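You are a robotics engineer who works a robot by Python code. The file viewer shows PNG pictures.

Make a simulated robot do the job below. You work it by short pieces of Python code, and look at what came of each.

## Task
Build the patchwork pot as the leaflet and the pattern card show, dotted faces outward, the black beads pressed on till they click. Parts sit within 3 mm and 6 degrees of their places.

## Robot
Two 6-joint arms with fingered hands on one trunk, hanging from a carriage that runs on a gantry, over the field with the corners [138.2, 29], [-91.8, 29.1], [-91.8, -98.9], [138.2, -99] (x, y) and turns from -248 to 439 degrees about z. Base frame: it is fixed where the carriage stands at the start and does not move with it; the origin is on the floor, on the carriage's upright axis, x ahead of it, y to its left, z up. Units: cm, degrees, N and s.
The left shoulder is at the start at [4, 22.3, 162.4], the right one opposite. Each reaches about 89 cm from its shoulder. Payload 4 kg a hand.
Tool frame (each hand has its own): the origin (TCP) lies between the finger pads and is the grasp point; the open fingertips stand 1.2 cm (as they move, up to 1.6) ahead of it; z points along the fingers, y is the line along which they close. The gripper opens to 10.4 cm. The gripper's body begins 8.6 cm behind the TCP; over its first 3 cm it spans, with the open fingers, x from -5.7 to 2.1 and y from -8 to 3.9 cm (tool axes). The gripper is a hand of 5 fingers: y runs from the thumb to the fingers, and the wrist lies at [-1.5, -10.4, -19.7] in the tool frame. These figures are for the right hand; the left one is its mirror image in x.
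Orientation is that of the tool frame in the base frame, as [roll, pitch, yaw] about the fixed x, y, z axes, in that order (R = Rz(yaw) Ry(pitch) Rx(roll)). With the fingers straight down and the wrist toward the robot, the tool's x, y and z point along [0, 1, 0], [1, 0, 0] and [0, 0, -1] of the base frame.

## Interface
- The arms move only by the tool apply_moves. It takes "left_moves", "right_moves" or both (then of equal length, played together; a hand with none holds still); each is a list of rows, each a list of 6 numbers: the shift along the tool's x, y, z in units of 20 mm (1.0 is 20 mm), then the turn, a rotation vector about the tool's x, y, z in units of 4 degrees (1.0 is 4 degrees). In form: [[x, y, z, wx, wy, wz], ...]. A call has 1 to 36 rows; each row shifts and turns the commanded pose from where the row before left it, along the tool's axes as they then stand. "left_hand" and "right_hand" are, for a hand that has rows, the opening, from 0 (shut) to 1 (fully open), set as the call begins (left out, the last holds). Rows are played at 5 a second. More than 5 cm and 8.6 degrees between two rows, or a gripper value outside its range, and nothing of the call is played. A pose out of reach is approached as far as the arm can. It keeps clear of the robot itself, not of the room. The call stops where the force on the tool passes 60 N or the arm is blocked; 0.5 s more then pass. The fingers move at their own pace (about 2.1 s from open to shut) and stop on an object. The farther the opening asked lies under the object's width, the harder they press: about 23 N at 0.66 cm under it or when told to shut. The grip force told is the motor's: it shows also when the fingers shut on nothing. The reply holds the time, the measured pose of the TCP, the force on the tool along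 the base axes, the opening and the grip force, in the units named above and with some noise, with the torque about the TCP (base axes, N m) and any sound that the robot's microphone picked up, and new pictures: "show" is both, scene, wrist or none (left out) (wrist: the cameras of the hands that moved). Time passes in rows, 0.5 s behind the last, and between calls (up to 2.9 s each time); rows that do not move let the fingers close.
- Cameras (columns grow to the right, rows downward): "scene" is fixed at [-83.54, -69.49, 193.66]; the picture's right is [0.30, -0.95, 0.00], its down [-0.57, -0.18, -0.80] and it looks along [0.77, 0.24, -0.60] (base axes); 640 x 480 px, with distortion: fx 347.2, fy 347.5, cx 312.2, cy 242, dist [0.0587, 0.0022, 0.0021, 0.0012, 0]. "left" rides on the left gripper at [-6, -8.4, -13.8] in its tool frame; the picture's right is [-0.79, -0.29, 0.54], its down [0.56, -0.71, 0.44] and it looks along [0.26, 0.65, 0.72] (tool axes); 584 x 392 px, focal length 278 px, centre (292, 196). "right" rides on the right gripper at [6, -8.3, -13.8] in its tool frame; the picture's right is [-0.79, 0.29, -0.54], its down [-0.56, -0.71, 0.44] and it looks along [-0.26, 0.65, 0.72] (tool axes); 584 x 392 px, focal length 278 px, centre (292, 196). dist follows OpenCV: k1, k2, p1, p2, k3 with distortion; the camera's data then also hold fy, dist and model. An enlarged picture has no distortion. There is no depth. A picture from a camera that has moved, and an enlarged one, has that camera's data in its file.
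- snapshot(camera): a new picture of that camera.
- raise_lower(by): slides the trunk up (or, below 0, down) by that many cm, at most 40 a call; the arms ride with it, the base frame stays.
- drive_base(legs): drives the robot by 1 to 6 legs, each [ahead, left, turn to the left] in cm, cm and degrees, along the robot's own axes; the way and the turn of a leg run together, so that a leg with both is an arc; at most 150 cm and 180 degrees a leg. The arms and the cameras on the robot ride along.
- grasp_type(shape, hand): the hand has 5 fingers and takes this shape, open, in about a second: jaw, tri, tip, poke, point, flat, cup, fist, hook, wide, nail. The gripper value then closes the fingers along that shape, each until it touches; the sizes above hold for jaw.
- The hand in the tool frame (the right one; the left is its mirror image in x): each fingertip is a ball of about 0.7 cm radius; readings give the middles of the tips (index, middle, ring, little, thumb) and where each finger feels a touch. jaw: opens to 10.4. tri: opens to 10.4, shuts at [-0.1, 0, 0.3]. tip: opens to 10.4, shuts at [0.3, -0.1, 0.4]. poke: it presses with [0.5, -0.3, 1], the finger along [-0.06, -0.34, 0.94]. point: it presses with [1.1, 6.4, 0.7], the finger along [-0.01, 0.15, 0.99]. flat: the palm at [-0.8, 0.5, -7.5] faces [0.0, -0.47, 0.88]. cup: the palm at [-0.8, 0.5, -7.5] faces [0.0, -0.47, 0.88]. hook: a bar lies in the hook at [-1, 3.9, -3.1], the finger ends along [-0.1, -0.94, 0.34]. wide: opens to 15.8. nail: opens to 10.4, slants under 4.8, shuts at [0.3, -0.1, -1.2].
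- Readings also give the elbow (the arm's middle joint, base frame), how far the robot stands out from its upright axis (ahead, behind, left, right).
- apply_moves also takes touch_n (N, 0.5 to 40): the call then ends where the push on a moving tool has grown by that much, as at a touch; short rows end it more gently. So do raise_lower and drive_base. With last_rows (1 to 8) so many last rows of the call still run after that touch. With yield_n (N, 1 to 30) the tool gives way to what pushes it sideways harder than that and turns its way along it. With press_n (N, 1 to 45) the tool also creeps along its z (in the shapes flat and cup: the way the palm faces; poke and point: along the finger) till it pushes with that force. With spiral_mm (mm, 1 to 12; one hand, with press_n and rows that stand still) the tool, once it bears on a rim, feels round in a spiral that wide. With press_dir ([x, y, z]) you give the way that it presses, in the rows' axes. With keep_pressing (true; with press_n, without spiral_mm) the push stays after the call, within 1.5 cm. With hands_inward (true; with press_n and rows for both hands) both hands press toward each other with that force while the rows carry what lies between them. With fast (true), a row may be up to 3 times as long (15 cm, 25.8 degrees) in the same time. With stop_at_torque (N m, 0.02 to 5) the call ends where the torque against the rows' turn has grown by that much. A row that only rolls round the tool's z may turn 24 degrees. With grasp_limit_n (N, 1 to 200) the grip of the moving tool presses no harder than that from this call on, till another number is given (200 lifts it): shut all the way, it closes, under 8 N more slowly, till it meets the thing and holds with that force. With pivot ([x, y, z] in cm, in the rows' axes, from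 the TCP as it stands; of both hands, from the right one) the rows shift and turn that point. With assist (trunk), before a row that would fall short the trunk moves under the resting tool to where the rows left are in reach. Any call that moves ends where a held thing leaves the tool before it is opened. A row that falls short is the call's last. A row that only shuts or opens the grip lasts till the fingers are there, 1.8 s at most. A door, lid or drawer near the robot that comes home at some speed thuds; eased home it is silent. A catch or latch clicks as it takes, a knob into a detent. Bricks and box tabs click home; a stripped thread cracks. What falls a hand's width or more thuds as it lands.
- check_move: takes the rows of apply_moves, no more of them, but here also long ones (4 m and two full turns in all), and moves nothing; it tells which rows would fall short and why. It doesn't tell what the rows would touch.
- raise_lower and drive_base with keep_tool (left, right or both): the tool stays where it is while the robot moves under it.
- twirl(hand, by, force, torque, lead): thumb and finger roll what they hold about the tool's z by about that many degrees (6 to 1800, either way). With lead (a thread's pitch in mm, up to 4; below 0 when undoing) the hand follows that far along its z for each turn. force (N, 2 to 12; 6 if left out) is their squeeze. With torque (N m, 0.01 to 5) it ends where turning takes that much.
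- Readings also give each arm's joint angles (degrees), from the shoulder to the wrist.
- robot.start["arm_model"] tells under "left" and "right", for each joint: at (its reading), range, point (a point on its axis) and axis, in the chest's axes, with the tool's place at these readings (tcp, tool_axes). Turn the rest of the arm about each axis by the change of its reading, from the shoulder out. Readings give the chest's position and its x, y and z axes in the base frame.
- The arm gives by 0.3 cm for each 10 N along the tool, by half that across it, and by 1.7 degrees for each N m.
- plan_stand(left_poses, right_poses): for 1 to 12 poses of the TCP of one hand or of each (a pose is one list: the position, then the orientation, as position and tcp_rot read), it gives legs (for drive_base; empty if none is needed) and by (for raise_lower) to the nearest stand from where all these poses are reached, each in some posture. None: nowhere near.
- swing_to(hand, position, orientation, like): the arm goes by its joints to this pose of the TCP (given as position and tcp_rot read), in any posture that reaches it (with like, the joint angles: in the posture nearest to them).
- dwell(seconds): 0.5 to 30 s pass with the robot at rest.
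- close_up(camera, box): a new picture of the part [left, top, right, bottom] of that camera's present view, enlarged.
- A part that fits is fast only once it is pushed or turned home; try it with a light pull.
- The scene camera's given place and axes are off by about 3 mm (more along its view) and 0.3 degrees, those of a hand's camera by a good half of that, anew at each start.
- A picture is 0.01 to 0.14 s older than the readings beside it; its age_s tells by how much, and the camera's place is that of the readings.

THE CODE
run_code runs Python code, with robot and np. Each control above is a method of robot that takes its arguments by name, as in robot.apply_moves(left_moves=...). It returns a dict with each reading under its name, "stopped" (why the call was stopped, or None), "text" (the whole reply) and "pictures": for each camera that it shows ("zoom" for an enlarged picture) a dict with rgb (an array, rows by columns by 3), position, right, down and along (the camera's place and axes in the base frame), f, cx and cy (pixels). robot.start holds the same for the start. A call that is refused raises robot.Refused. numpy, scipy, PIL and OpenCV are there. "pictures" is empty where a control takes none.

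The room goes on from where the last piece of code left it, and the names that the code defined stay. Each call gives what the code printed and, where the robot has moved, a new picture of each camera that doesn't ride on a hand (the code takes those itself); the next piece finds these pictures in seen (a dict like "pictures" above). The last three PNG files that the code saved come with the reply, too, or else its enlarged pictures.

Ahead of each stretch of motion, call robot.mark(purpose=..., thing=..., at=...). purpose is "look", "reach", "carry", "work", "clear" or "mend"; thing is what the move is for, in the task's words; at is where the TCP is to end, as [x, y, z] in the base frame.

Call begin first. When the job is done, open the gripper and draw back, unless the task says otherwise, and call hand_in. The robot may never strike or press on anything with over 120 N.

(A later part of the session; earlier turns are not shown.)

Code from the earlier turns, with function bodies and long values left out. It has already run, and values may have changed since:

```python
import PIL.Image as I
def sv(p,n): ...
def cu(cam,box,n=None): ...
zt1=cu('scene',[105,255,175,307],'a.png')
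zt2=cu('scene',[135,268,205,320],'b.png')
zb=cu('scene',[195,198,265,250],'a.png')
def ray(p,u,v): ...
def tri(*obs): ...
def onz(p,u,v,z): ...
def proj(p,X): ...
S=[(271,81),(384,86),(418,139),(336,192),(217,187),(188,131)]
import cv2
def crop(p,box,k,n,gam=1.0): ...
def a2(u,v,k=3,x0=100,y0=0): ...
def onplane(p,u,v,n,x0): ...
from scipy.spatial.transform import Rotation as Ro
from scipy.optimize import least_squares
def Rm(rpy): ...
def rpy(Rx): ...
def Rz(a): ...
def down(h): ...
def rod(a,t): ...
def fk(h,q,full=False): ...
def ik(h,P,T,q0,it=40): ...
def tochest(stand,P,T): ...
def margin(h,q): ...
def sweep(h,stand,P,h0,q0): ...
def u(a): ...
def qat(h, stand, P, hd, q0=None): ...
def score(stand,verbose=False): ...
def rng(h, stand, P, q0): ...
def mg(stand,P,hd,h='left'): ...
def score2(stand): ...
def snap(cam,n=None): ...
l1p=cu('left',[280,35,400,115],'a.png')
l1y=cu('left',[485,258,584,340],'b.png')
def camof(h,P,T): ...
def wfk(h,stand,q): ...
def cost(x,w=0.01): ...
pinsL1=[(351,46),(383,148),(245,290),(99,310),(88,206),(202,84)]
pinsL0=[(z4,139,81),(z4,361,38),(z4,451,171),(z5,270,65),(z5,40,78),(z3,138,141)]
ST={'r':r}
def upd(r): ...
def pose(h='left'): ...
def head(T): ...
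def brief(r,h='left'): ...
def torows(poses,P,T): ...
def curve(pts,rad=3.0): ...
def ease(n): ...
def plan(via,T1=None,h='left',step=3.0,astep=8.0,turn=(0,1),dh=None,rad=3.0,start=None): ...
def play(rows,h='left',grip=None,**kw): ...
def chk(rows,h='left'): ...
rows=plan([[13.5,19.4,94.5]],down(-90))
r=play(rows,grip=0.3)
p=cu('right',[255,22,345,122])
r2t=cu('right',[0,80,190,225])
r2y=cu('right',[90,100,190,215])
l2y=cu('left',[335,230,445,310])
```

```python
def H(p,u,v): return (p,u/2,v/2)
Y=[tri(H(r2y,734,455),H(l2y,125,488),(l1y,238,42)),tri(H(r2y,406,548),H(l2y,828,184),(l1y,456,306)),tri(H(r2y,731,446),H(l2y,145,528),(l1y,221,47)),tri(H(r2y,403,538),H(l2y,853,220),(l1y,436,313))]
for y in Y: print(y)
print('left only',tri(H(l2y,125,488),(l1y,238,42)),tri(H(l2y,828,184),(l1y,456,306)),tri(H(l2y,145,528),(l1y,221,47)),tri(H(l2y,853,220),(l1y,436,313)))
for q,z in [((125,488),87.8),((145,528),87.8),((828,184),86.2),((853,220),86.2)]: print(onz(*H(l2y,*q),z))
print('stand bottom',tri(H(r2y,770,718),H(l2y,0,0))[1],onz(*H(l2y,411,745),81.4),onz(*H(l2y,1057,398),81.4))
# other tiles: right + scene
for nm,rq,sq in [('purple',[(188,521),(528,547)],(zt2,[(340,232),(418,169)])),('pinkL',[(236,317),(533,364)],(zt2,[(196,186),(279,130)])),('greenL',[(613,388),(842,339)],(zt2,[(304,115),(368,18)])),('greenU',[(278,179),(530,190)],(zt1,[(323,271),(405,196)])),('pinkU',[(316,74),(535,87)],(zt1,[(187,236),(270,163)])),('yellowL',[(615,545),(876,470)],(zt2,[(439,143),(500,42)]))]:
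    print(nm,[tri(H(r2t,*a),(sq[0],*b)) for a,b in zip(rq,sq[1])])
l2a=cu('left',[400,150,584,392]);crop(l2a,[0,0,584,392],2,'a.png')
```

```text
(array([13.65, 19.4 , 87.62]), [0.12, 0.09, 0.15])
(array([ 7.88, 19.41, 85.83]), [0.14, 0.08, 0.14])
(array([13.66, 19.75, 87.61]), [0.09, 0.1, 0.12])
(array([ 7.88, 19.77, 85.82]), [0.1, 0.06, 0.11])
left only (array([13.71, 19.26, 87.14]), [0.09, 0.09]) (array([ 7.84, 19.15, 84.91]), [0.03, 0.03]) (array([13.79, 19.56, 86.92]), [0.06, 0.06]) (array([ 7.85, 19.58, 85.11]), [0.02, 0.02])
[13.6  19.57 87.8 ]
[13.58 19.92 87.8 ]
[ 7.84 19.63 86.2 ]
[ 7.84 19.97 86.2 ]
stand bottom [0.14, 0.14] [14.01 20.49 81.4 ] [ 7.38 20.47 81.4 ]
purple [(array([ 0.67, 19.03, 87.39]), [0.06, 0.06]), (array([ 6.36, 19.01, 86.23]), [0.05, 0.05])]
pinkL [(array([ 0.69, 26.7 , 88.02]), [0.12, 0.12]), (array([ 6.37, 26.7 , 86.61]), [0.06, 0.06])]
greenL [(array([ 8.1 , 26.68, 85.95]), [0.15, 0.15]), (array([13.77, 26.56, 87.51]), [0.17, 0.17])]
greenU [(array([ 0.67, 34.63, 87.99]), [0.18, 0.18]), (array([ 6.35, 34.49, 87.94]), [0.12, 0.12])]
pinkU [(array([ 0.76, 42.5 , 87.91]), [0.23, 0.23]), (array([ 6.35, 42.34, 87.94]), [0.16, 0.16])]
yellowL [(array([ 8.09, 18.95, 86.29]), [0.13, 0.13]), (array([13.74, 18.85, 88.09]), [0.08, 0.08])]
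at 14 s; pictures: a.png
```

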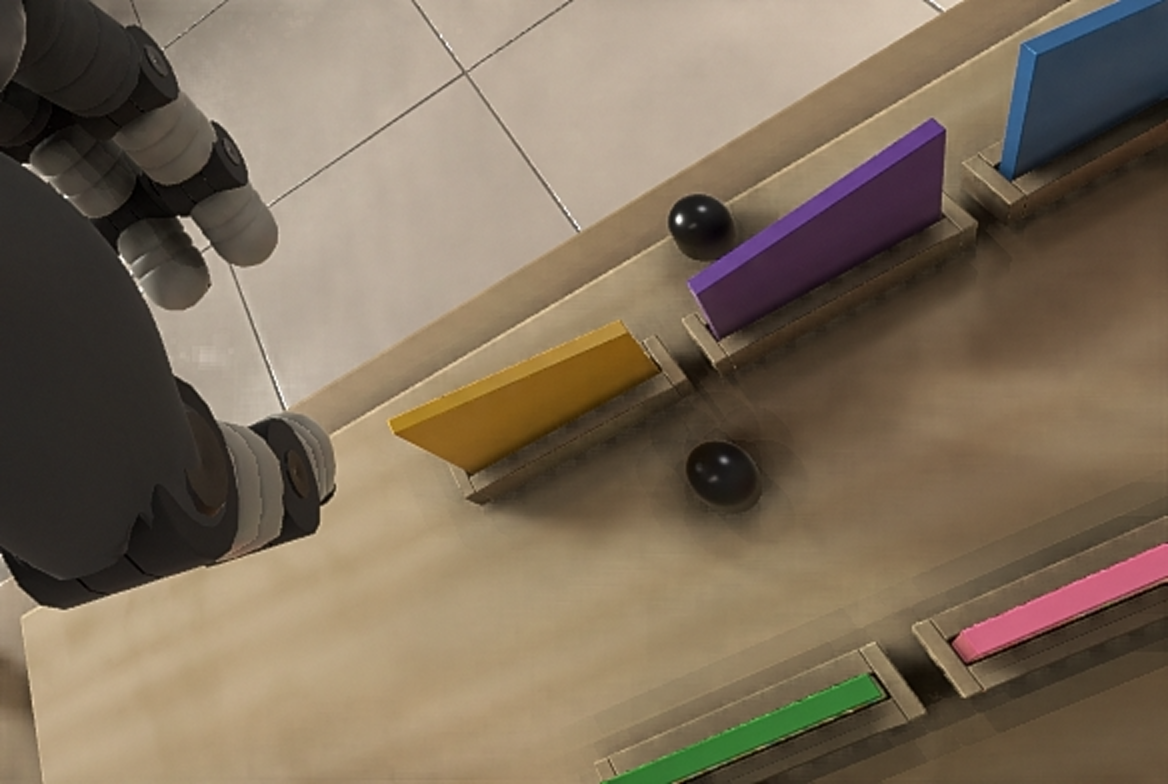

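```python
G=np.array([10.77,19.5,85.7])
rows=plan([G+[0,0,3.5],G],down(-90),step=2.0,turn=(0,.6));r=play(rows)
r=play([[0]*6]*2,grip=0.0,grasp_limit_n=12);print(r['text'])
L3=snap('left','a.png');r3=cu('right',[90,100,190,215]);crop(r3,[0,0,584,392],2,'b.png')
l3=cu('left',[240,170,420,320]);crop(l3,[0,0,584,392],2,'c.png')
```

```text
t 16.1 stopped None P [10.84, 19.64, 85.82] rot [-179.8, 0.2, 0.0] F [0.0, 1.0, 0.2] Tq [0.03, -0.02, 0.0] w 3.23 gF 0.0 q [-7.4, 13.7, 0.0, 78.4, 52.3, -77.2, -103.8]
    {"left joints allow a turn about the tool's z of": [80.0, -90.0]}
t 18.0 stopped None P [10.8, 19.58, 85.71] rot [-179.9, 0.2, 0.0] F [0.4, -0.9, -0.4] Tq [0.02, 0.02, -0.04] w 0.0 gF 12.0 q [-7.4, 13.7, 0.0, 78.3, 52.2, -77.1, -103.8]
    {'left_mean force': [-0.23, -0.06, 0.16], 'left_touch': [[-0.62, -0.02, 0.56], [1.01, -0.03, 0.25], None, None, [0.04, -0.44, 0.2]], 'right_mean force': [-0.1, 0.04, 0.13], "left joints allow a turn about the tool's z of": [80.0, -90.0]}
time_s: 18.0
left_position: [10.8, 19.58, 85.71]
left_tcp_rot: [-179.9, 0.2, 0.0]
left_force: [0.4, -0.9, -0.4]
left_mean force: [-0.23, -0.06, 0.16]
left_wrist_torque: [0.02, 0.02, -0.04]
left_grip_width: 0.0
left_gripper_force: 12.0
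left_shape: tri
left_fingertips: [[-0.64, 0.5, 0.46], [1.05, 0.51, 0.27], [2.62, -0.69, -5.91], [4.19, -0.93, -6.48], [-0.03, -0.9, 0.37]]
left_touch: [[-0.62, -0.02, 0.56], [1.01, -0.03, 0.25], -, -, [0.04, -0.44, 0.2]]
left_joint angles: [-7.4, 13.7, 0.0, 78.3, 52.2, -77.1, -103.8]
left_elbow: [-14.26, 23.01, 121.68]
right_position: [18.01, -6.01, 98.06]
right_tcp_rot: [164.8, -23.3, 145.6]
right_force: [1.0, -0.2, 0.0]
right_mean force: [-0.1, 0.04, 0.13]
right_wrist_torque: [0.01, 0.0, 0.0]
right_grip_width: 10.37
right_gripper_force: 0.0
right_shape: jaw
right_fingertips: [[1.11, 5.79, 0.32], [-0.99, 5.87, 0.42], [-3.1, 5.84, 0.06], [-5.54, 5.53, -1.79], [0.07, -5.89, 0.2]]
right_joint angles: [-6.8, -4.6, 0.0, 76.0, -123.7, 63.4, 110.7]
right_elbow: [-13.89, -27.21, 120.82]
left joints allow a turn about the tool's z of: [80.0, -90.0]
trunk travel left (down, up): [-72.7, 7.3]
robot x, y, heading: [-16.78, -7.87, 0.2]
stands out: [43.8, 9.4, 42.8, 28.3]
chest position: [-16.87, -7.65, 155.34]
chest axes: [[1.0, 0.0048, 0.0], [-0.0048, 1.0, -0.0001], [0.0, 0.0001, 1.0]]
at 18 s; pictures: scene, a.png, b.png, c.png
```

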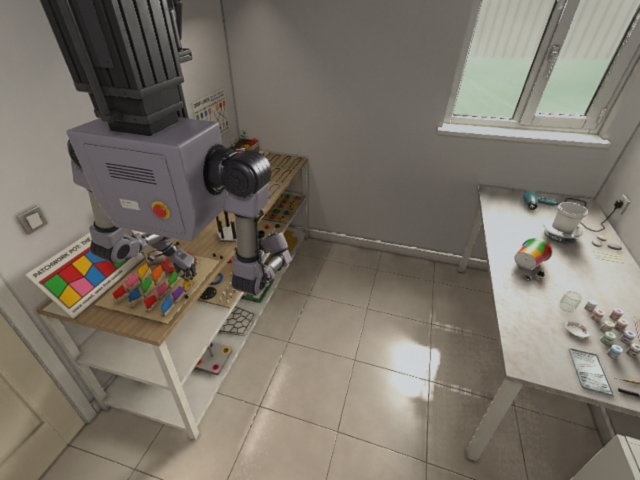

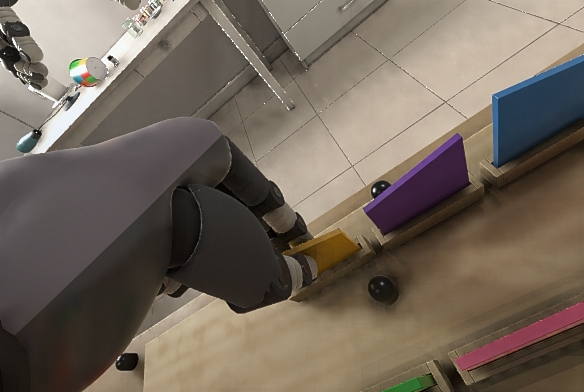

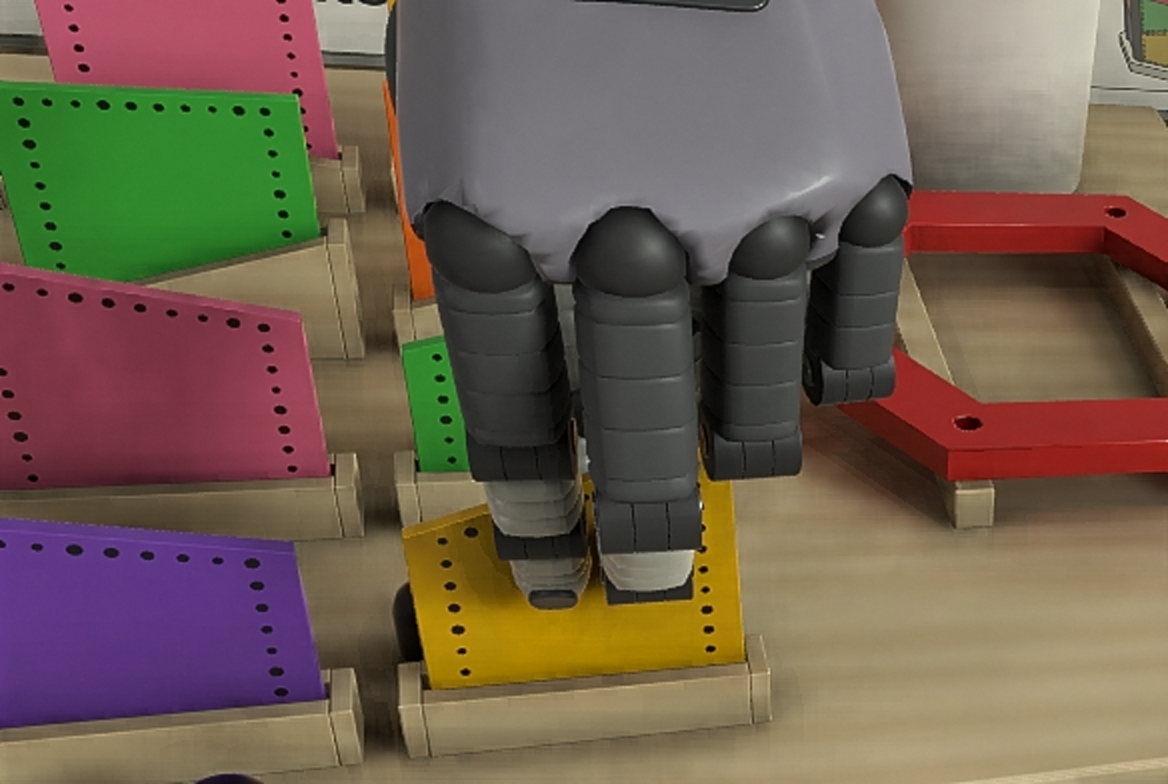

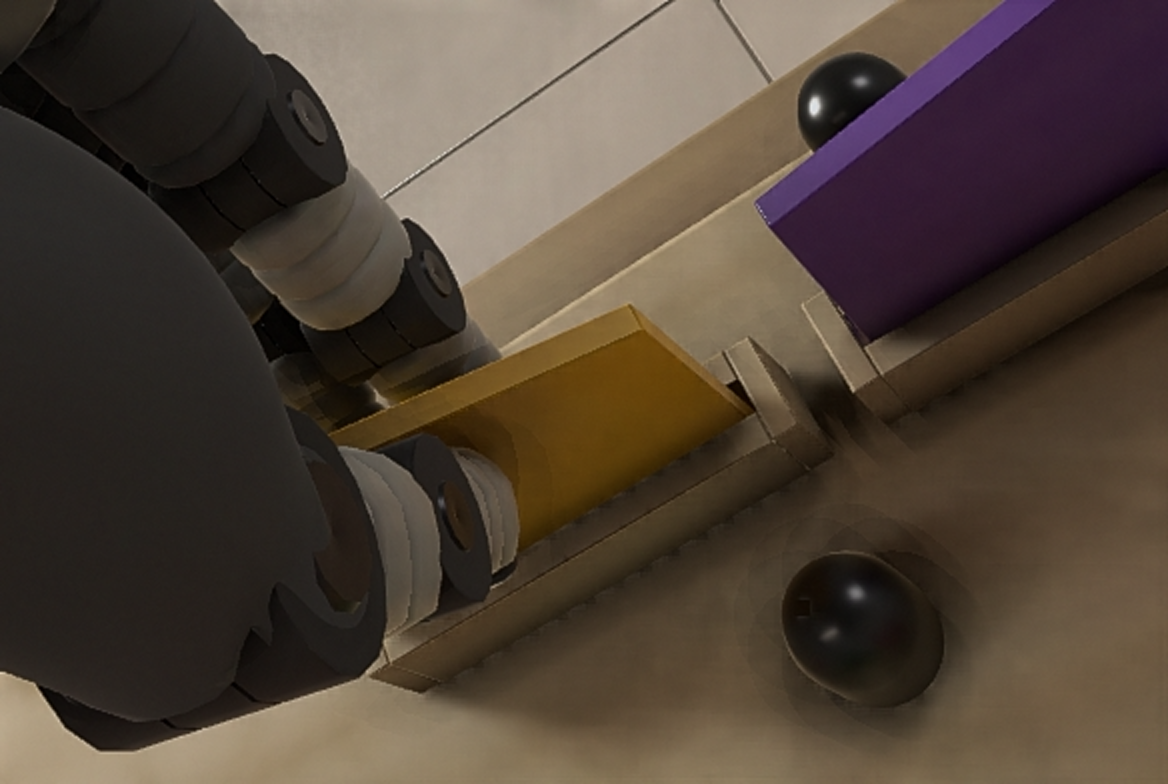

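```python
def stand():
    r=ST['r'];cp=r['chest position'];ca=r['chest axes'];return np.array([cp[0],cp[1],np.degrees(np.arctan2(ca[0][1],ca[0][0])),cp[2]])
def leg(x,y):
    s=stand();d=Rz(s[2]).T@[x-s[0],y-s[1],0];return [float(d[0]),float(d[1]),0.0]
def drive(x,y,h='left'):
    r=upd(robot.drive_base(legs=[leg(x,y)]));brief(r,h);print('stand',stand());return r
B=np.array([27,-7.5]);C=np.array([54.9,21.45,0])
tgt=C+5.96*u(-106)+[0,0,101]
robot.mark(purpose='carry',thing='lower yellow tile',at=[float(tgt[0]),float(tgt[1]),92.0])
P,T=pose();off=np.r_[B-stand()[:2],0]
rows=plan([P+[0,0,8],tgt-off],down(-106),turn=(.35,1),step=2.6);print(len(rows))
r=play(rows);print(r.get('left_touch'))
r4=snap('right');l4=cu('left',[240,170,420,320]);crop(l4,[0,0,584,392],2,'c.png');sv(r4,'b.png')
```

```text
8
t 20.2 stopped None P [9.51, 15.58, 101.08] rot [-179.9, 0.2, -15.9] F [-0.4, 0.4, 0.1] Tq [-0.01, 0.01, -0.01] w 0.0 gF 12.3 q [-13.9, 12.9, 0.0, 114.6, 50.3, -104.7, -92.5]
    {'left_touch': [[-0.62, 0.0, 0.39], [0.95, -0.04, 0.42], None, None, [-0.02, -0.44, 0.32]], "left joints allow a turn about the tool's z of": [10.0, -100.0]}
[[-0.62, 0.0, 0.39], [0.95, -0.04, 0.42], None, None, [-0.02, -0.44, 0.32]]
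at 20 s; pictures: scene, c.png, b.png
```

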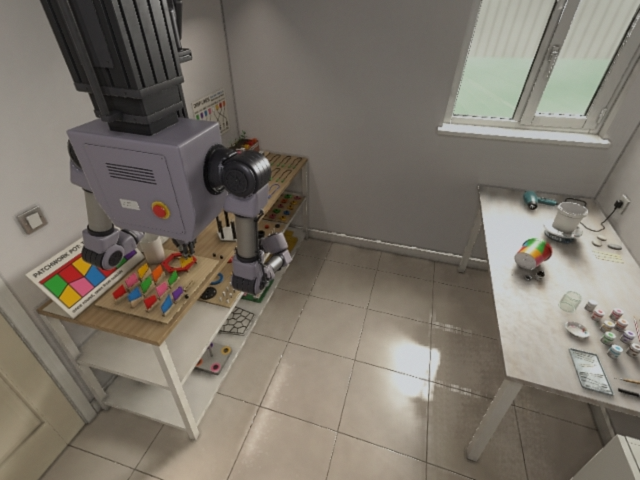

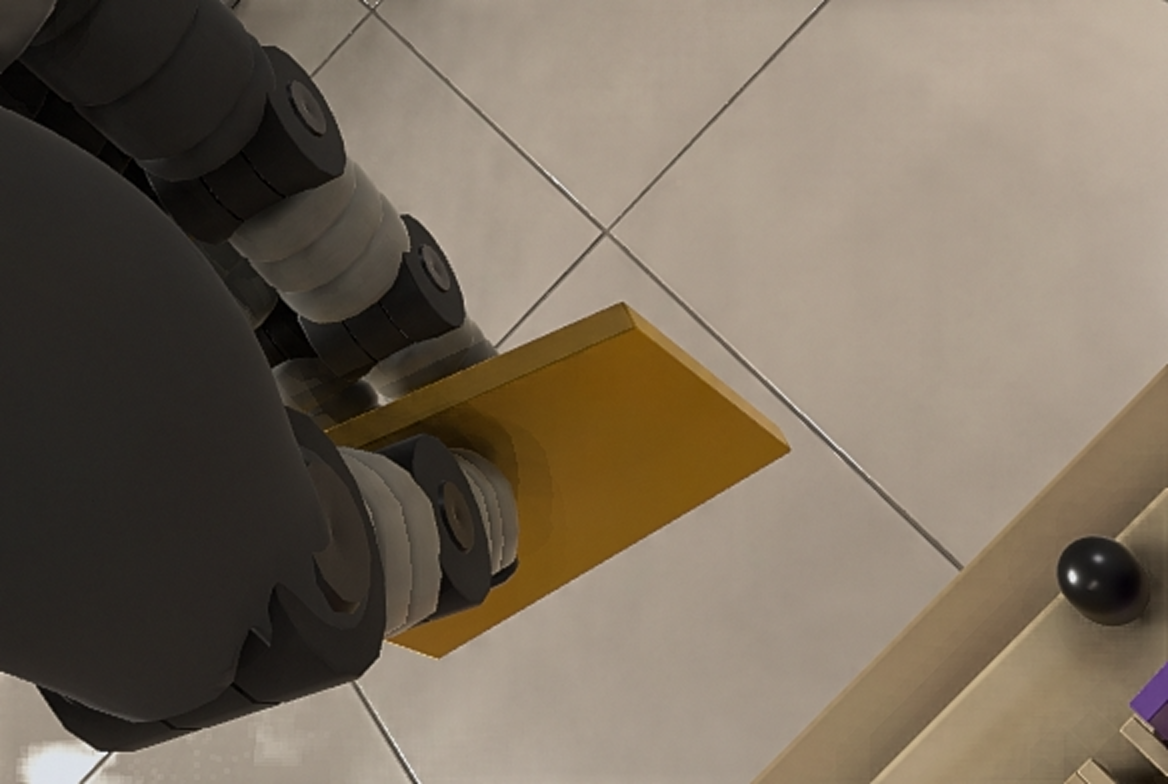

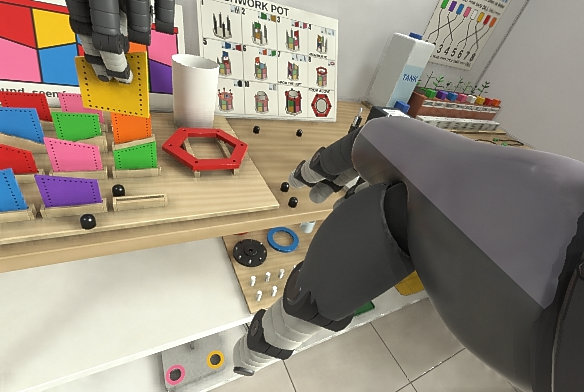

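```python
r=drive(*B)
L5=snap('left','a.png');R5=snap('right','b.png')
l5=cu('left',[250,190,430,340]);crop(l5,[0,0,584,392],2,'c.png')
```

```text
t 23.1 stopped None P [52.87, 15.29, 101.25] rot [-179.9, 0.2, -16.3] F [-0.4, -0.6, 0.1] Tq [0.01, -0.02, 0.03] w 0.0 gF 11.9 q [-13.9, 12.9, 0.0, 114.6, 50.3, -104.7, -92.4]
    {'left_touch': [[-0.49, 0.03, 0.34], [0.98, -0.04, 0.35], None, None, [-0.01, -0.42, 0.36]]}
stand [ 26.3   -7.69  -0.17 155.39]
at 23 s; pictures: scene, a.png, b.png, c.png
```

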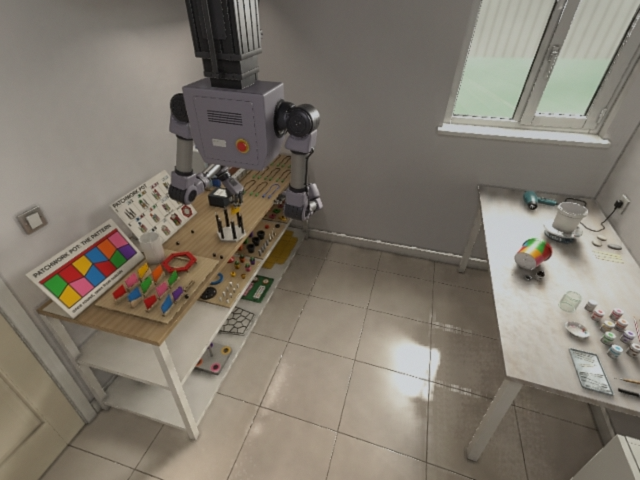

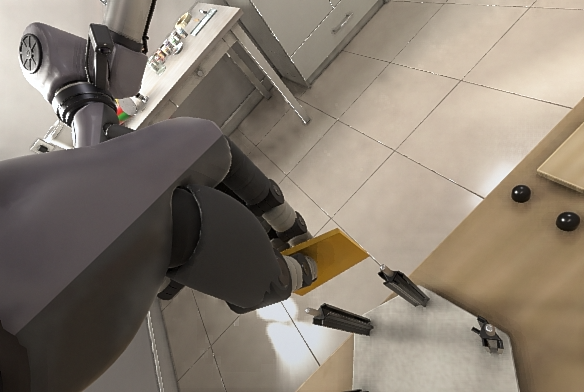

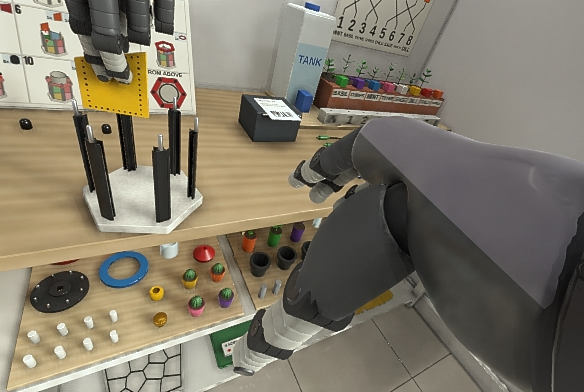

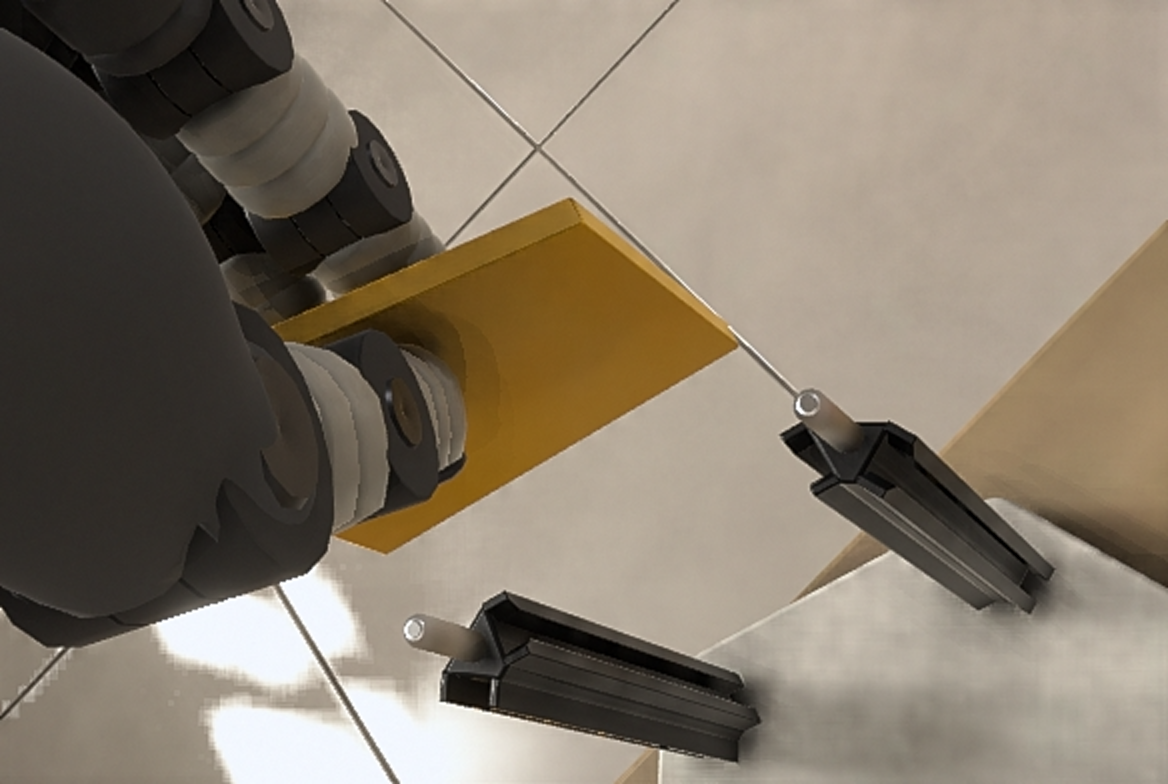

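```python
from scipy.ndimage import map_coordinates,gaussian_filter
from scipy.spatial import ConvexHull
POT=dict(c=np.array([54.9,21.45,94.7]),a=-16.0);RP=6.8;PINR=0.24
def pins(pot=None):
    pot=pot or POT;return np.array([pot['c']+RP*u(pot['a']+60*k) for k in range(6)])
def zoom_at(cam,full,X,w):
    c=proj(full,X);Hh,W=full['rgb'].shape[:2];h=w*Hh/W
    l=int(np.clip(c[0]-w/2,0,W-w));t=int(np.clip(c[1]-h/2,0,Hh-h))
    return cu(cam,[l,t,l+w,t+int(h)])
def samp(img,pts):
    return np.stack([map_coordinates(img[...,k],[pts[...,1]-.5,pts[...,0]-.5],order=1,mode='nearest') for k in range(img.shape[2])],-1)
def hull_outline(p,X,step=1.5):
    uv=proj(p,X);hv=ConvexHull(uv).vertices;P_=[];N=[];Z=[]
    for i,j in zip(hv,np.roll(hv,-1)):
        d=uv[j]-uv[i];l=np.linalg.norm(d);n=max(1,int(l/step))
        for s in (np.arange(n)+.5)/n: P_.append(uv[i]+d*s);N.append([d[1]/l,-d[0]/l]);Z.append([X[i,2]+(X[j,2]-X[i,2])*s,l/n])
    return np.array(P_),np.array(N),np.array(Z)
def pin_outline(p,tip,r=None,ln=1.8):
    r=r or PINR;an=np.linspace(0,2*np.pi,24,endpoint=False);X=[]
    for dz,rr in [(0,r-.12),(-.035,r-.035),(-.12,r),(-ln,r)]: X.append(np.c_[rr*np.cos(an),rr*np.sin(an),np.full(24,dz)]+tip)
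    P_,N,Z=hull_outline(p,np.concatenate(X));k=Z[:,0]>tip[2]-ln+.25
    return P_[k],N[k],Z[k,1]*np.where(Z[k,0]>tip[2]-.15,2,1)
def find_outline(p,P_,N,W,rng_px):
    img=gaussian_filter(np.asarray(p['rgb']).astype(float),(0.8,0.8,0));img=255*(img/255)**0.7
    gx=np.gradient(img,axis=1);gy=np.gradient(img,axis=0)
    def sc(sh):
        q=P_[None]+sh[:,None];g=np.linalg.norm(samp(gx,q)*N[None,:,:1]+samp(gy,q)*N[None,:,1:],axis=-1);return (np.sqrt(np.minimum(g,30))*W).sum(1)/W.sum()
    a=np.arange(-rng_px,rng_px+.1,1.0);sh=np.array([(x,y) for x in a for y in a]);s=sc(sh);b=sh[s.argmax()]
    a=np.arange(-1,1.01,.2);sh=b+np.array([(x,y) for x in a for y in a]);s2=sc(sh);return sh[s2.argmax()],s2.max(),np.median(s)
def patch(p,c,half,pts=(),k=None,size=190):
    k=size/(2*half);M=np.array([[k,0,-(c[0]-.5-half)*k],[0,k,-(c[1]-.5-half)*k]])
    a=cv2.warpAffine((255*(np.asarray(p['rgb'])/255.)**.75).astype('uint8'),M,(size,size),flags=cv2.INTER_CUBIC)
    for q in pts:
        x,y=np.round((q-c+half)*k).astype(int)
        if 0<=x<size and 0<=y<size: a[y,x]=(0,255,255)
    return a
def see_pins(cam,full,ks,rng_cm=0.35,r=None):
    out=[];pat=[]
    for k in ks:
        tip=pins()[k];c=proj(full,tip);Hh,W=full['rgb'].shape[:2]
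        if not(8<c[0]<W-8 and 8<c[1]<Hh-8): continue
        p=zoom_at(cam,full,tip-[0,0,.7],96 if cam!='scene' else 100);s=p['f']/((tip-p['position'])@p['along'])
        P_,N,Wt=pin_outline(p,tip,r);sh,sc,md=find_outline(p,P_,N,Wt,int(rng_cm*s))
        out.append(dict(cam=cam,k=k,p={a:b for a,b in p.items() if a!='rgb'},uv=proj(p,tip)+sh,score=sc,med=md,sh=sh/s))
        a=patch(p,proj(p,tip-[0,0,.7])+sh,1.4*s,(P_+sh)[::2]);cv2.putText(a,'%s%d %.1f'%(cam[0],k,sc),(2,14),0,.5,(255,0,255),1);pat.append(a)
    return out,pat
def montage(pat,n,cols=6):
    while len(pat)%cols: pat=pat+[np.zeros_like(pat[0])]
    I.fromarray(np.vstack([np.hstack(pat[i:i+cols]) for i in range(0,len(pat),cols)])).save(n)
S5=snap('scene');S5u=dict(S5)
oL,pL=see_pins('left',L5,[3,4,5],.5);oR,pR=see_pins('right',R5,range(6),.6)
for o in oL+oR: print(o['cam'],o['k'],o['sh'],round(o['score'],2),round(o['med'],2))
montage(pL+pR,'a.png',5)
r5=cu('right',[50,40,210,170]);crop(r5,[0,0,584,392],2,'b.png')
s5=cu('scene',[200,190,266,240]);crop(s5,[0,0,640,480],1.8,'c.png')
```

```text
left 3 [0.16 0.31] 4.77 1.33
left 4 [0.11 0.3 ] 4.81 1.26
left 5 [0.08 0.33] 4.24 0.97
right 0 [0.25 0.17] 3.66 1.4
right 1 [0.3  0.27] 4.17 1.53
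right 2 [ 0.58 -0.51] 1.82 0.83
right 3 [0.46 0.05] 4.61 1.76
right 4 [0.45 0.03] 4.75 1.9
right 5 [0.33 0.12] 3.99 1.08
at 23 s; pictures: a.png, b.png, c.png
```

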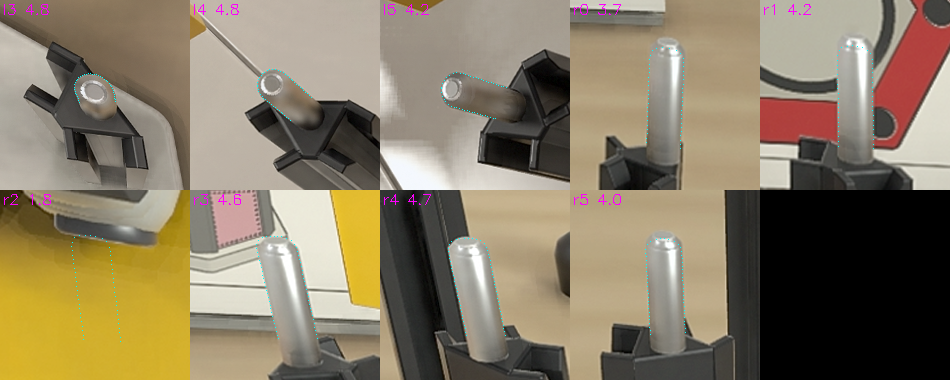

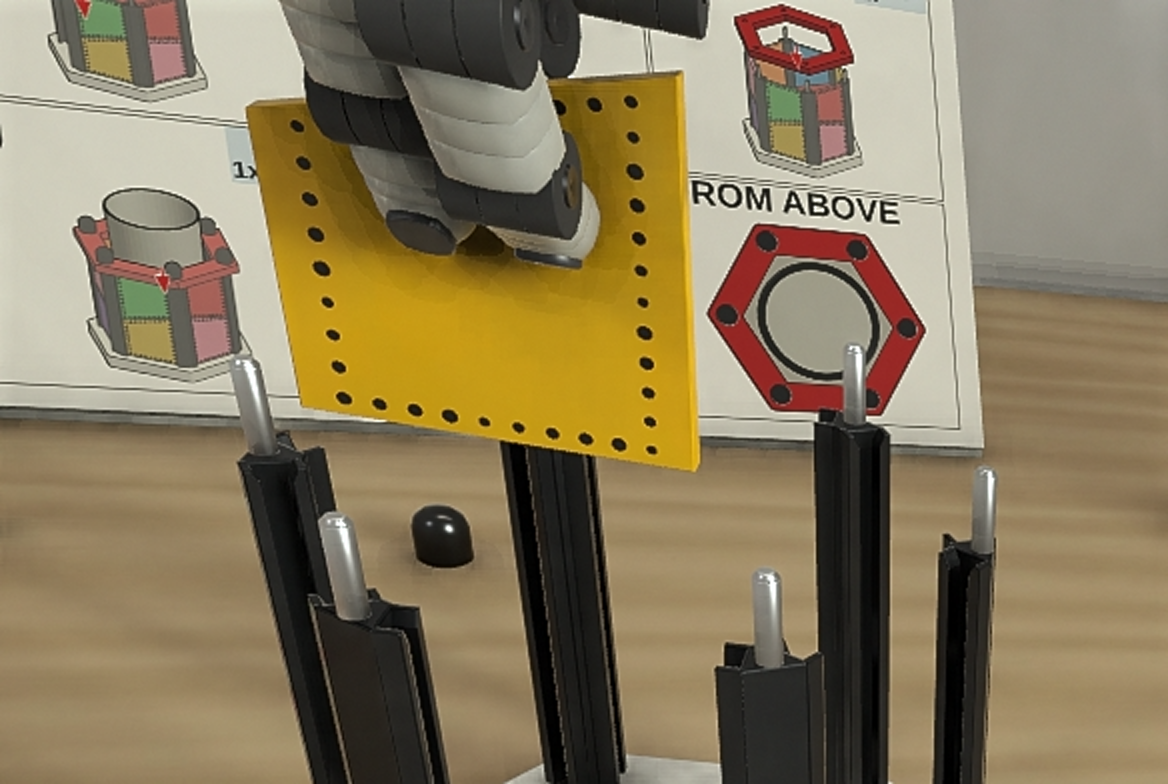

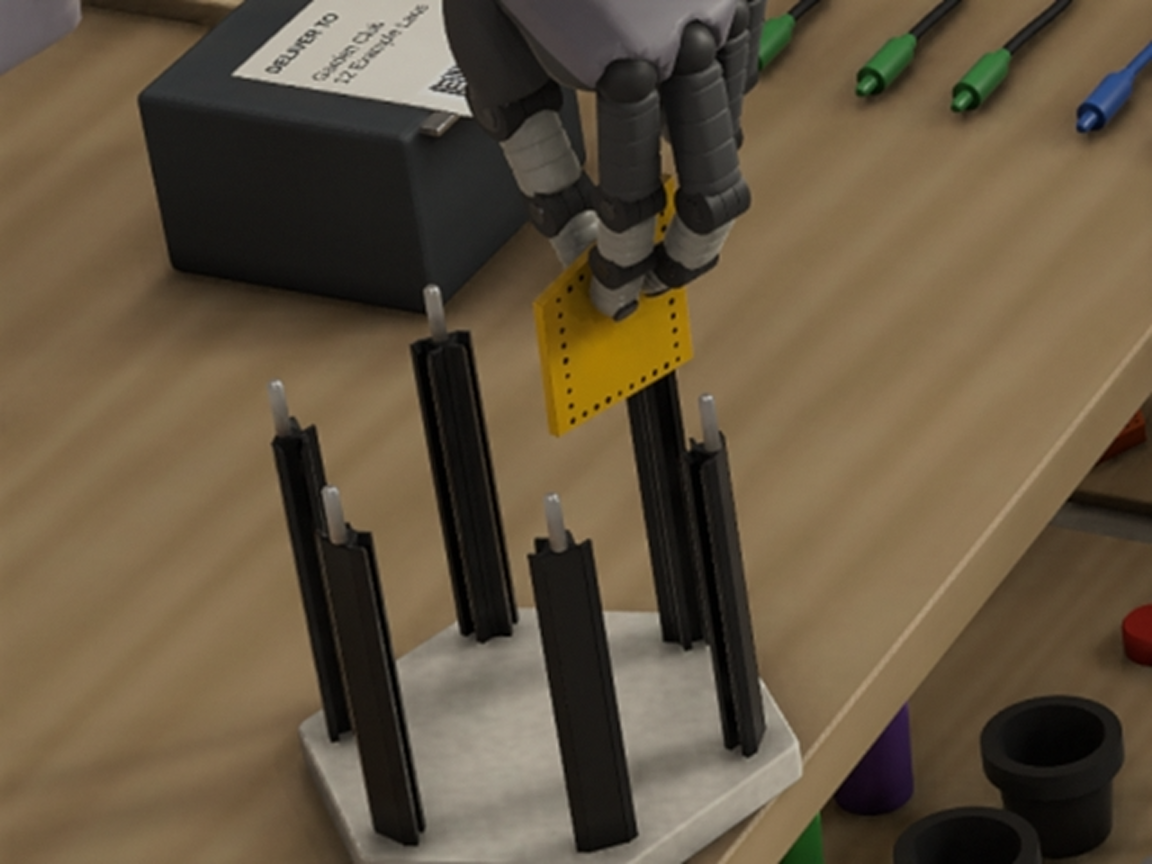

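```python
TW,TT=5.77,0.35
HUE=dict(yellow=(42,13,.58),orange=(20,12,.62),red=(358,13,.55),pink=(340,18,.33),green=(118,35,.35),blue=(208,22,.35),purple=(275,30,.3))
def tmask(p,col):
    hsv=cv2.cvtColor(gaussian_filter(np.asarray(p['rgb']).astype('float32'),(.7,.7,0))/255,cv2.COLOR_RGB2HSV);h0,dh,s0=HUE[col]
    return ((np.abs((hsv[...,0]-h0+180)%360-180)<dh)&(hsv[...,1]>s0)&(hsv[...,2]>.1)).astype(float)
def tverts(kind,hL,hR,w=None,t=None):
    w=(w or TW)/2;t=(t or TT)/2
    q=[(-w,0),(w,0),(w,hR),(-w,hL)] if kind=='L' else [(-w,-hL),(w,-hR),(w,0),(-w,0)]
    return np.array([(x,y,z) for y in (-t,t) for x,z in q])
def corr(p,d):
    Rr=Ro.from_rotvec(np.radians(d[3:])).as_matrix();o=dict(p);o['position']=np.array(p['position'])+d[:3]
    for k in ('right','down','along'): o[k]=Rr@np.array(p[k])
    return o
def edge_pts(p,mask,img,V,win):
    uv=proj(p,V);hv=ConvexHull(uv).vertices;out=[];Hh,W=mask.shape;ts=np.arange(-win-3,win+3.01,.5)
    for i,j in zip(hv,np.roll(hv,-1)):
        d=uv[j]-uv[i];l=np.linalg.norm(d)
        if l<14: continue
        n=np.array([d[1],-d[0]])/l
        for s in np.linspace(4/l,1-4/l,max(2,min(30,int(l/5)))):
            c=uv[i]+d*s
            if not(win+4<c[0]<W-win-4 and win+4<c[1]<Hh-win-4): continue
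            q=c+ts[:,None]*n;m=samp(mask[...,None],q)[:,0]>.5
            ix=[k for k in range(5,len(ts)-6) if m[k-4:k+1].all() and not m[k+1:k+6].any()]
            if not ix: continue
            k=min(ix,key=lambda k:abs(ts[k]));t2=ts[k]+np.arange(-3,3.01,.25);col=samp(img,c+t2[:,None]*n)
            g=np.linalg.norm(np.gradient(col,axis=0),axis=1);g2=np.maximum(g-.5*g.max(),0);tt=(g2*t2).sum()/g2.sum()
            out.append((i,j,*(c+tt*n)))
    return np.array(out).reshape(-1,4)
SIG={'left':(.2,.2),'right':(.25,.2),'scene':(.5,.3)}
def fit_tile(name,X0,R0,hh,pinobs,pics,free_w=False,wins=(.6,.3,.15,.08),show='a.png',hsig=.3):
    col,kind=name[:-1],name[-1];cams=list(pics)
    masks={c:tmask(pics[c],col) for c in cams};imgs={c:gaussian_filter(np.asarray(pics[c]['rgb']).astype(float),(.7,.7,0)) for c in cams}
    bare={c:{a:b for a,b in pics[c].items() if a!='rgb'} for c in cams}
    def un(x):
        pot=dict(c=POT['c']+x[:3],a=POT['a']+x[3]);Rt=Ro.from_rotvec(np.radians(x[7:10])).as_matrix()@R0
        V=X0+x[4:7]+tverts(kind,hh[0]+x[10],hh[1]+x[11],TW+x[12],TT+x[13])@Rt.T
        return pot,Rt,V,{c:x[14+6*i:20+6*i] for i,c in enumerate(cams)}
    def res(x,E):
        pot,Rt,V,dc=un(x);pp=pins(pot);r=[]
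        for o in pinobs:
            if o['cam'] in dc: r.append((proj(corr(o['p'],dc[o['cam']]),pp[o['k']])-o['uv'])/.6)
        for c in cams:
            e=E[c]
            if len(e):
                uv=proj(corr(bare[c],dc[c]),V);a=uv[e[:,0].astype(int)];d=uv[e[:,1].astype(int)]-a;d/=np.linalg.norm(d,axis=1)[:,None]
                r.append(((e[:,2]-a[:,0])*d[:,1]-(e[:,3]-a[:,1])*d[:,0])/1.0)
        r=np.concatenate(r);r=np.sign(r)*np.sqrt(2*np.log1p(r*r/1.0))*.7
        pri=[x[:3]/1.,[x[3]/3],x[4:7]/1.,x[7:10]/6,x[10:12]/hsig,x[12:14]/(.1 if free_w else .002)]
        for c in cams: pri+=[dc[c][:3]/SIG[c][0],dc[c][3:]/SIG[c][1]]
        return np.concatenate([r]+pri)
    x=np.zeros(14+6*len(cams));x=least_squares(res,x,args=({c:np.zeros((0,4)) for c in cams},),max_nfev=30).x
    for w in wins:
        pot,Rt,V,dc=un(x);E={}
        for c in cams:
            pc=corr(bare[c],dc[c]);s=pc['f']/((V.mean(0)-pc['position'])@pc['along']);E[c]=edge_pts(pc,masks[c],imgs[c],V,max(2,w*s))
        x=least_squares(res,x,args=(E,),max_nfev=40).x
    pot,Rt,V,dc=un(x);pat=[]
    for c in cams:
        pc=corr(bare[c],dc[c]);uv=proj(pc,V);cen=(uv.max(0)+uv.min(0))/2;half=(uv.max(0)-uv.min(0)).max()*.58
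        a=patch(pics[c],cen,half,size=380);k=380/(2*half)
        for e in E[c]: cv2.circle(a,tuple(np.round((e[2:]-cen+half)*k).astype(int).tolist()),1,(255,255,255),-1)
        for q in uv: cv2.drawMarker(a,tuple(np.round((q-cen+half)*k).astype(int).tolist()),(0,255,255),cv2.MARKER_CROSS,7,1)
        pat.append(a)
    if show: montage(pat,show,len(pat))
    pe=[np.linalg.norm(proj(corr(o['p'],dc[o['cam']]),pins(pot)[o['k']])-o['uv']) for o in pinobs if o['cam'] in dc]
    print('pot',pot['c'],round(pot['a'],2),'pin err px',np.array(pe).round(1),'h',hh[0]+x[10].round(2),hh[1]+x[11].round(2),'w,t',np.array([TW,TT])+x[12:14],'n',[len(E[c]) for c in cams])
    print('cam corr',{c:dc[c].round(2).tolist() for c in cams})
    return dict(pot=pot,X=X0+x[4:7],R=Rt,V=V,hh=(hh[0]+x[10],hh[1]+x[11]),dc=dc,kind=kind)
def bay_frame(pot,b):
    nb=pot['a']-90+60*b;return pot['c']+(RP*np.cos(np.pi/6)+0.075)*u(nb),Rz(nb+90)
def report(F,b):
    O,Rb=bay_frame(F['pot'],b);V=(F['V']-O)@Rb;M=(V[:4]+V[4:])/2
    print('tile corners in bay frame (along, inward, z rel. pin tips):',M.round(2).tolist(),'rot',np.degrees(Ro.from_matrix(Rb.T@F['R']).as_rotvec()).round(2))
oS,pS=see_pins('scene',S5,[1,2,3,4,5],1.0);print([(o['k'],o['sh'].round(2),round(o['score'],1)) for o in oS])
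P,T=pose();X0=P+T@[0,-.23,4.3];R0=Rz(head(T)+90)
pics=dict(left=zoom_at('left',L5,X0+[0,0,2],170),right=zoom_at('right',R5,X0+[0,0,2.7],130),scene=zoom_at('scene',S5,X0+[0,0,2.5],100))
obs=[o for o in oL+oR+oS if o['score']>3]
F=fit_tile('yellowL',X0,R0,(4.45,6.25),obs,pics,free_w=True);report(F,0);montage(pS,'b.png',5)
print('in tool',T.T@(F['X']-P))
```

```text
[(1, array([ 0.36, -0.55]), np.float64(5.2)), (2, array([0.84, 0.79]), np.float64(3.8)), (3, array([ 0.36, -0.34]), np.float64(4.6)), (4, array([-0.75,  1.06]), np.float64(4.0)), (5, array([-0.96, -0.94]), np.float64(5.0))]
pot [55.1  21.69 94.62] -15.83 pin err px [ 0.1  0.4  0.2  0.9  2.   6.9  5.5  0.5  2.3 14.6  0.7 22.4 17.5] h 4.5200000000000005 6.37 w,t [5.77 0.36] n [77, 103, 33]
cam corr {'left': [0.08, -0.03, -0.02, -0.03, 0.05, 0.06], 'right': [-0.13, -0.05, 0.06, 0.19, -0.22, 0.06], 'scene': [-0.06, 0.26, -0.06, -0.04, 0.05, 0.1]}
tile corners in bay frame (along, inward, z rel. pin tips): [[-3.32, -0.32, 2.29], [2.45, -0.39, 2.17], [2.58, -0.55, 8.53], [-3.22, -0.44, 6.8]] rot [ 1.44  1.21 -0.71]
in tool [-0.02 -0.43  4.4 ]
at 23 s; pictures: a.png, b.png
```

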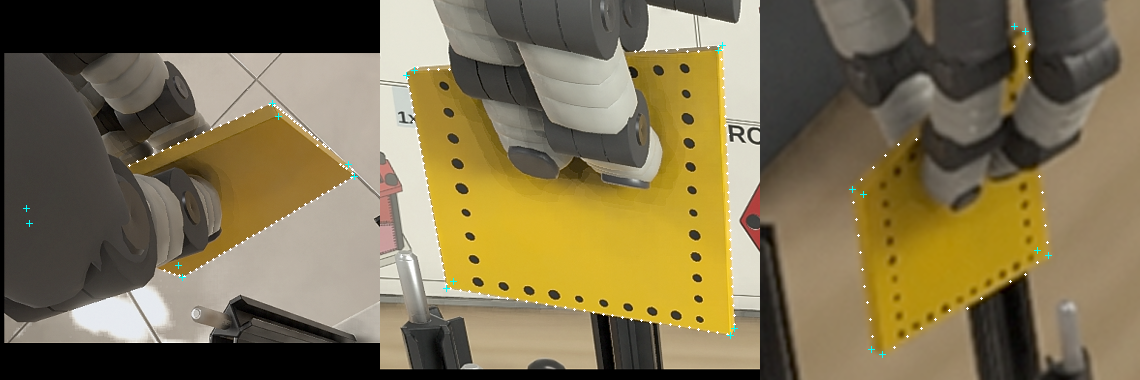

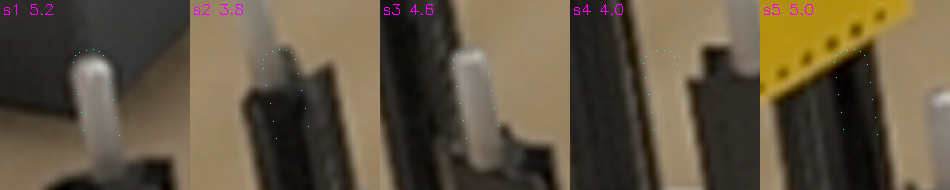

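```python
def bare(p): return {a:b for a,b in p.items() if a!='rgb'}
def ccorr(p,d):
    M=np.array([p['right'],p['down'],p['along']]).T;U,_,Vt=np.linalg.svd(M);M=U@Vt;o=dict(p);o['position']=np.array(p['position'])+M@d[:3]
    M=M@Ro.from_rotvec(np.radians(d[3:])).as_matrix();o['right'],o['down'],o['along']=M.T;return o
DB=[]  # (cam, view id, landmark, picture, uv)
for k,o in zip([0,5,4,3,2,1],pinsL0): DB.append(('left','L0',k,bare(o[0]),np.array(o[1:])+.5))
for k,o in zip([5,4,3,2,1,0],pinsL1): DB.append(('left','L1',k,bare(l1p),np.array(o)+.5))
for k,o in zip([1,0,5,4,3,2],S): DB.append(('scene','S',k,bare(zb),np.array(o)+[.5,1.5]))
for o in oL+oR:
    if o['score']>3: DB.append((o['cam'],o['cam']+'5',o['k'],o['p'],o['uv']))
for nm,a,b,c,s in [('y0',(734,455),(125,488),(238,42),(500,42)),('y1',(406,548),(828,184),(456,306),(439,143)),('y2',(731,446),(145,528),(221,47),None),('y3',(403,538),(853,220),(436,313),None)]:
    DB+=[('right','R2',nm,bare(r2y),np.array(a)/2),('left','L2',nm,bare(l2y),np.array(b)/2),('left','L1',nm,bare(l1y),np.array(c)+.5)]
    if s: DB.append(('scene','S',nm,bare(zt2),np.array(s)+.5))
LM=dict(y0=[13.65,19.4,87.6],y1=[7.88,19.4,85.8],y2=[13.65,19.75,87.6],y3=[7.88,19.75,85.8])
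CAL={c:np.zeros(6) for c in ('left','right','scene')}
def calib(DB):
    views=sorted({d[1] for d in DB});lms=sorted({d[2] for d in DB if isinstance(d[2],str)});cs=list(CAL)
    def un(x):
        return dict(c=x[:3],a=x[3]),x[4],{c:x[5+6*i:11+6*i] for i,c in enumerate(cs)},{v:x[23+6*i:29+6*i] for i,v in enumerate(views)},dict(zip(lms,x[23+6*len(views):].reshape(-1,3)))
    def res(x,show=False):
        pot,rp,cal,vw,lm=un(x);r=[]
        for cam,v,k,p,uv in DB:
            X=lm[k] if isinstance(k,str) else pot['c']+rp*u(pot['a']+60*k)
            e=proj(ccorr(p,cal[cam]+vw[v]),X)-uv;r.append(e/1.0)
        if show: print('max px err',np.abs(r).max(1).round(1))
        for c in cs: r.append(cal[c]/([.17]*3+[.17]*3 if c!='scene' else [.3,.3,.6,.3,.3,.3]))
        for v in views: r.append(vw[v]/(np.array([.06]*3+[.1]*3) if v!='S' else .001))
        return np.concatenate(r)
    x0=np.r_[POT['c'],POT['a'],6.8,np.zeros(18+6*len(views)),np.array([LM[l] for l in lms]).ravel()]
    s=least_squares(res,x0,max_nfev=30);res(s.x,True);pot,rp,cal,vw,lm=un(s.x)
    print(pot,rp,cal,'\n',{k:v.round(2).tolist() for k,v in vw.items()},'\n',lm);return pot,rp,cal,lm
pot,rp,cal,lm=calib(DB)
```

```text
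max px err [0.4 0.1 0.3 0.4 0.4 0.7 1.8 0.4 1.2 0.7 0.3 0.8 0.7 0.8 0.3 0.7 0.6 0.1 0.2 0.3 0.  0.7 2.3 1.6 1.  1.3 0.8 0.8 0.9 1.  0.9 0.3 0.6 1.  0.4 0.8 1.4
 0.8 1.  1.3]
{'c': array([55.08, 21.59, 94.58]), 'a': np.float64(-15.94959647441528)} 6.807975466138181 {'left': array([-0.07, -0.04,  0.15,  0.01,  0.01,  0.04]), 'right': array([-0.11,  0.09, -0.26,  0.28,  0.23, -0.31]), 'scene': array([-0.08,  0.06, -0.14, -0.01, -0.09, -0.24])} 
 {'L0': [-0.03, 0.01, 0.02, -0.04, -0.08, 0.0], 'L1': [0.02, -0.02, 0.01, 0.02, 0.06, -0.06], 'L2': [-0.01, -0.02, 0.02, 0.04, -0.0, 0.05], 'R2': [-0.0, -0.0, 0.0, -0.01, -0.0, 0.03], 'S': [-0.0, 0.0, -0.0, -0.0, -0.0, -0.0], 'left5': [0.01, 0.02, -0.03, -0.01, 0.03, 0.02], 'right5': [-0.01, 0.01, -0.04, 0.11, 0.08, -0.14]} 
 {'y0': array([13.67, 19.34, 87.71]), 'y1': array([ 7.92, 19.35, 85.92]), 'y2': array([13.68, 19.7 , 87.71]), 'y3': array([ 7.93, 19.7 , 85.9 ])}
at 23 s; pictures: none, as the robot has not moved
```

```python
CAL.update(cal);POT.update(pot)
def snap(cam,n=None):
    p=robot.snapshot(camera=cam)['pictures'][cam]
    if n: sv(p,n)
    return ccorr(p,CAL[cam])
def cu(cam,box,n=None):
    p=robot.close_up(camera=cam,box=[int(b) for b in box])['pictures']['zoom']
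    if n: sv(p,n)
    return ccorr(p,CAL[cam])
def good_pins(cam,full,ks,rng_cm,thr=3.0,tol=.09):
    o,pat=see_pins(cam,full,ks,rng_cm);g=[a for a in o if a['score']>thr]
    if len(g)>2:
        sh=np.array([a['sh'] for a in g]);cnt=[(np.linalg.norm(sh-s,axis=1)<1.5*tol).sum() for s in sh];m=sh[np.argmax(cnt)]
        m=np.median(sh[np.linalg.norm(sh-m,axis=1)<1.5*tol],axis=0);g=[a for a in g if np.linalg.norm(a['sh']-m)<tol*1.3]
    print(cam,'pins',[(a['k'],a['sh'].round(2).tolist(),round(float(a['score']),1),any(a is b for b in g)) for a in o])
    return g,pat
HELD={}
def measure(name,b,pinpic=None,scene=True):
    P,T=pose();X0=P+T@HELD['X'];R0=T@HELD['R'];hh=HELD['hh'];kind=name[-1]
    cen=(X0+tverts(kind,*hh)@R0.T).mean(0);pics={};obs=[];pat=[]
    for cam,w in (('left',180),('right',140),('scene',100)):
        if cam=='scene' and not scene: continue
        full=snap(cam);pics[cam]=zoom_at(cam,full,cen,w);g,pt=good_pins(cam,full,range(6),.3 if cam!='scene' else .2,3.0 if cam!='scene' else 3.8);obs+=g;pat+=pt
    F=fit_tile(name,X0,R0,hh,obs,pics,hsig=HELD.get('hsig',.4));report(F,b)
    if pinpic: montage(pat,pinpic,6)
    HELD.update(X=T.T@(F['X']-P),R=T.T@F['R'],hh=F['hh'],hsig=.1);F['P'],F['T'],F['obs']=P,T,obs
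    print('in tool',HELD['X']);return F
P,T=pose();HELD.update(X=T.T@(F['X']-P),R=T.T@F['R'],hh=F['hh'])
F=measure('yellowL',0,'b.png')
```

```text
left pins [(3, [-0.03, -0.04], 5.0, True), (4, [-0.03, -0.03], 4.9, True), (5, [-0.02, -0.04], 4.5, True)]
right pins [(0, [-0.0, 0.11], 3.4, False), (1, [0.01, 0.02], 4.1, True), (2, [-0.16, -0.25], 1.0, False), (3, [-0.0, -0.04], 4.4, True), (4, [0.02, -0.03], 4.6, True), (5, [0.02, 0.16], 4.0, False)]
scene pins [(0, [-0.02, -0.03], 2.7, False), (1, [-0.14, -0.26], 5.2, True), (2, [-0.08, -0.1], 3.5, False), (3, [-0.1, -0.07], 4.6, True), (4, [-0.07, -0.05], 3.4, False), (5, [-0.02, -0.1], 3.2, False)]
pot [55.1  21.55 94.61] -15.89 pin err px [0.2 0.2 0.3 3.3 0.3 1.  0.6 1.6] h 4.575986249000661 6.365277374368174 w,t [5.77 0.35] n [77, 103, 32]
cam corr {'left': [-0.03, -0.01, 0.0, -0.01, -0.15, 0.03], 'right': [0.04, -0.0, -0.02, -0.02, 0.08, 0.01], 'scene': [-0.02, 0.11, 0.07, -0.08, 0.05, -0.05]}
tile corners in bay frame (along, inward, z rel. pin tips): [[-3.32, -0.36, 2.19], [2.45, -0.43, 2.09], [2.56, -0.61, 8.46], [-3.24, -0.49, 6.76]] rot [ 1.58  0.99 -0.72]
in tool [ 0.01 -0.26  4.5 ]
at 23 s; pictures: a.png, b.png
```

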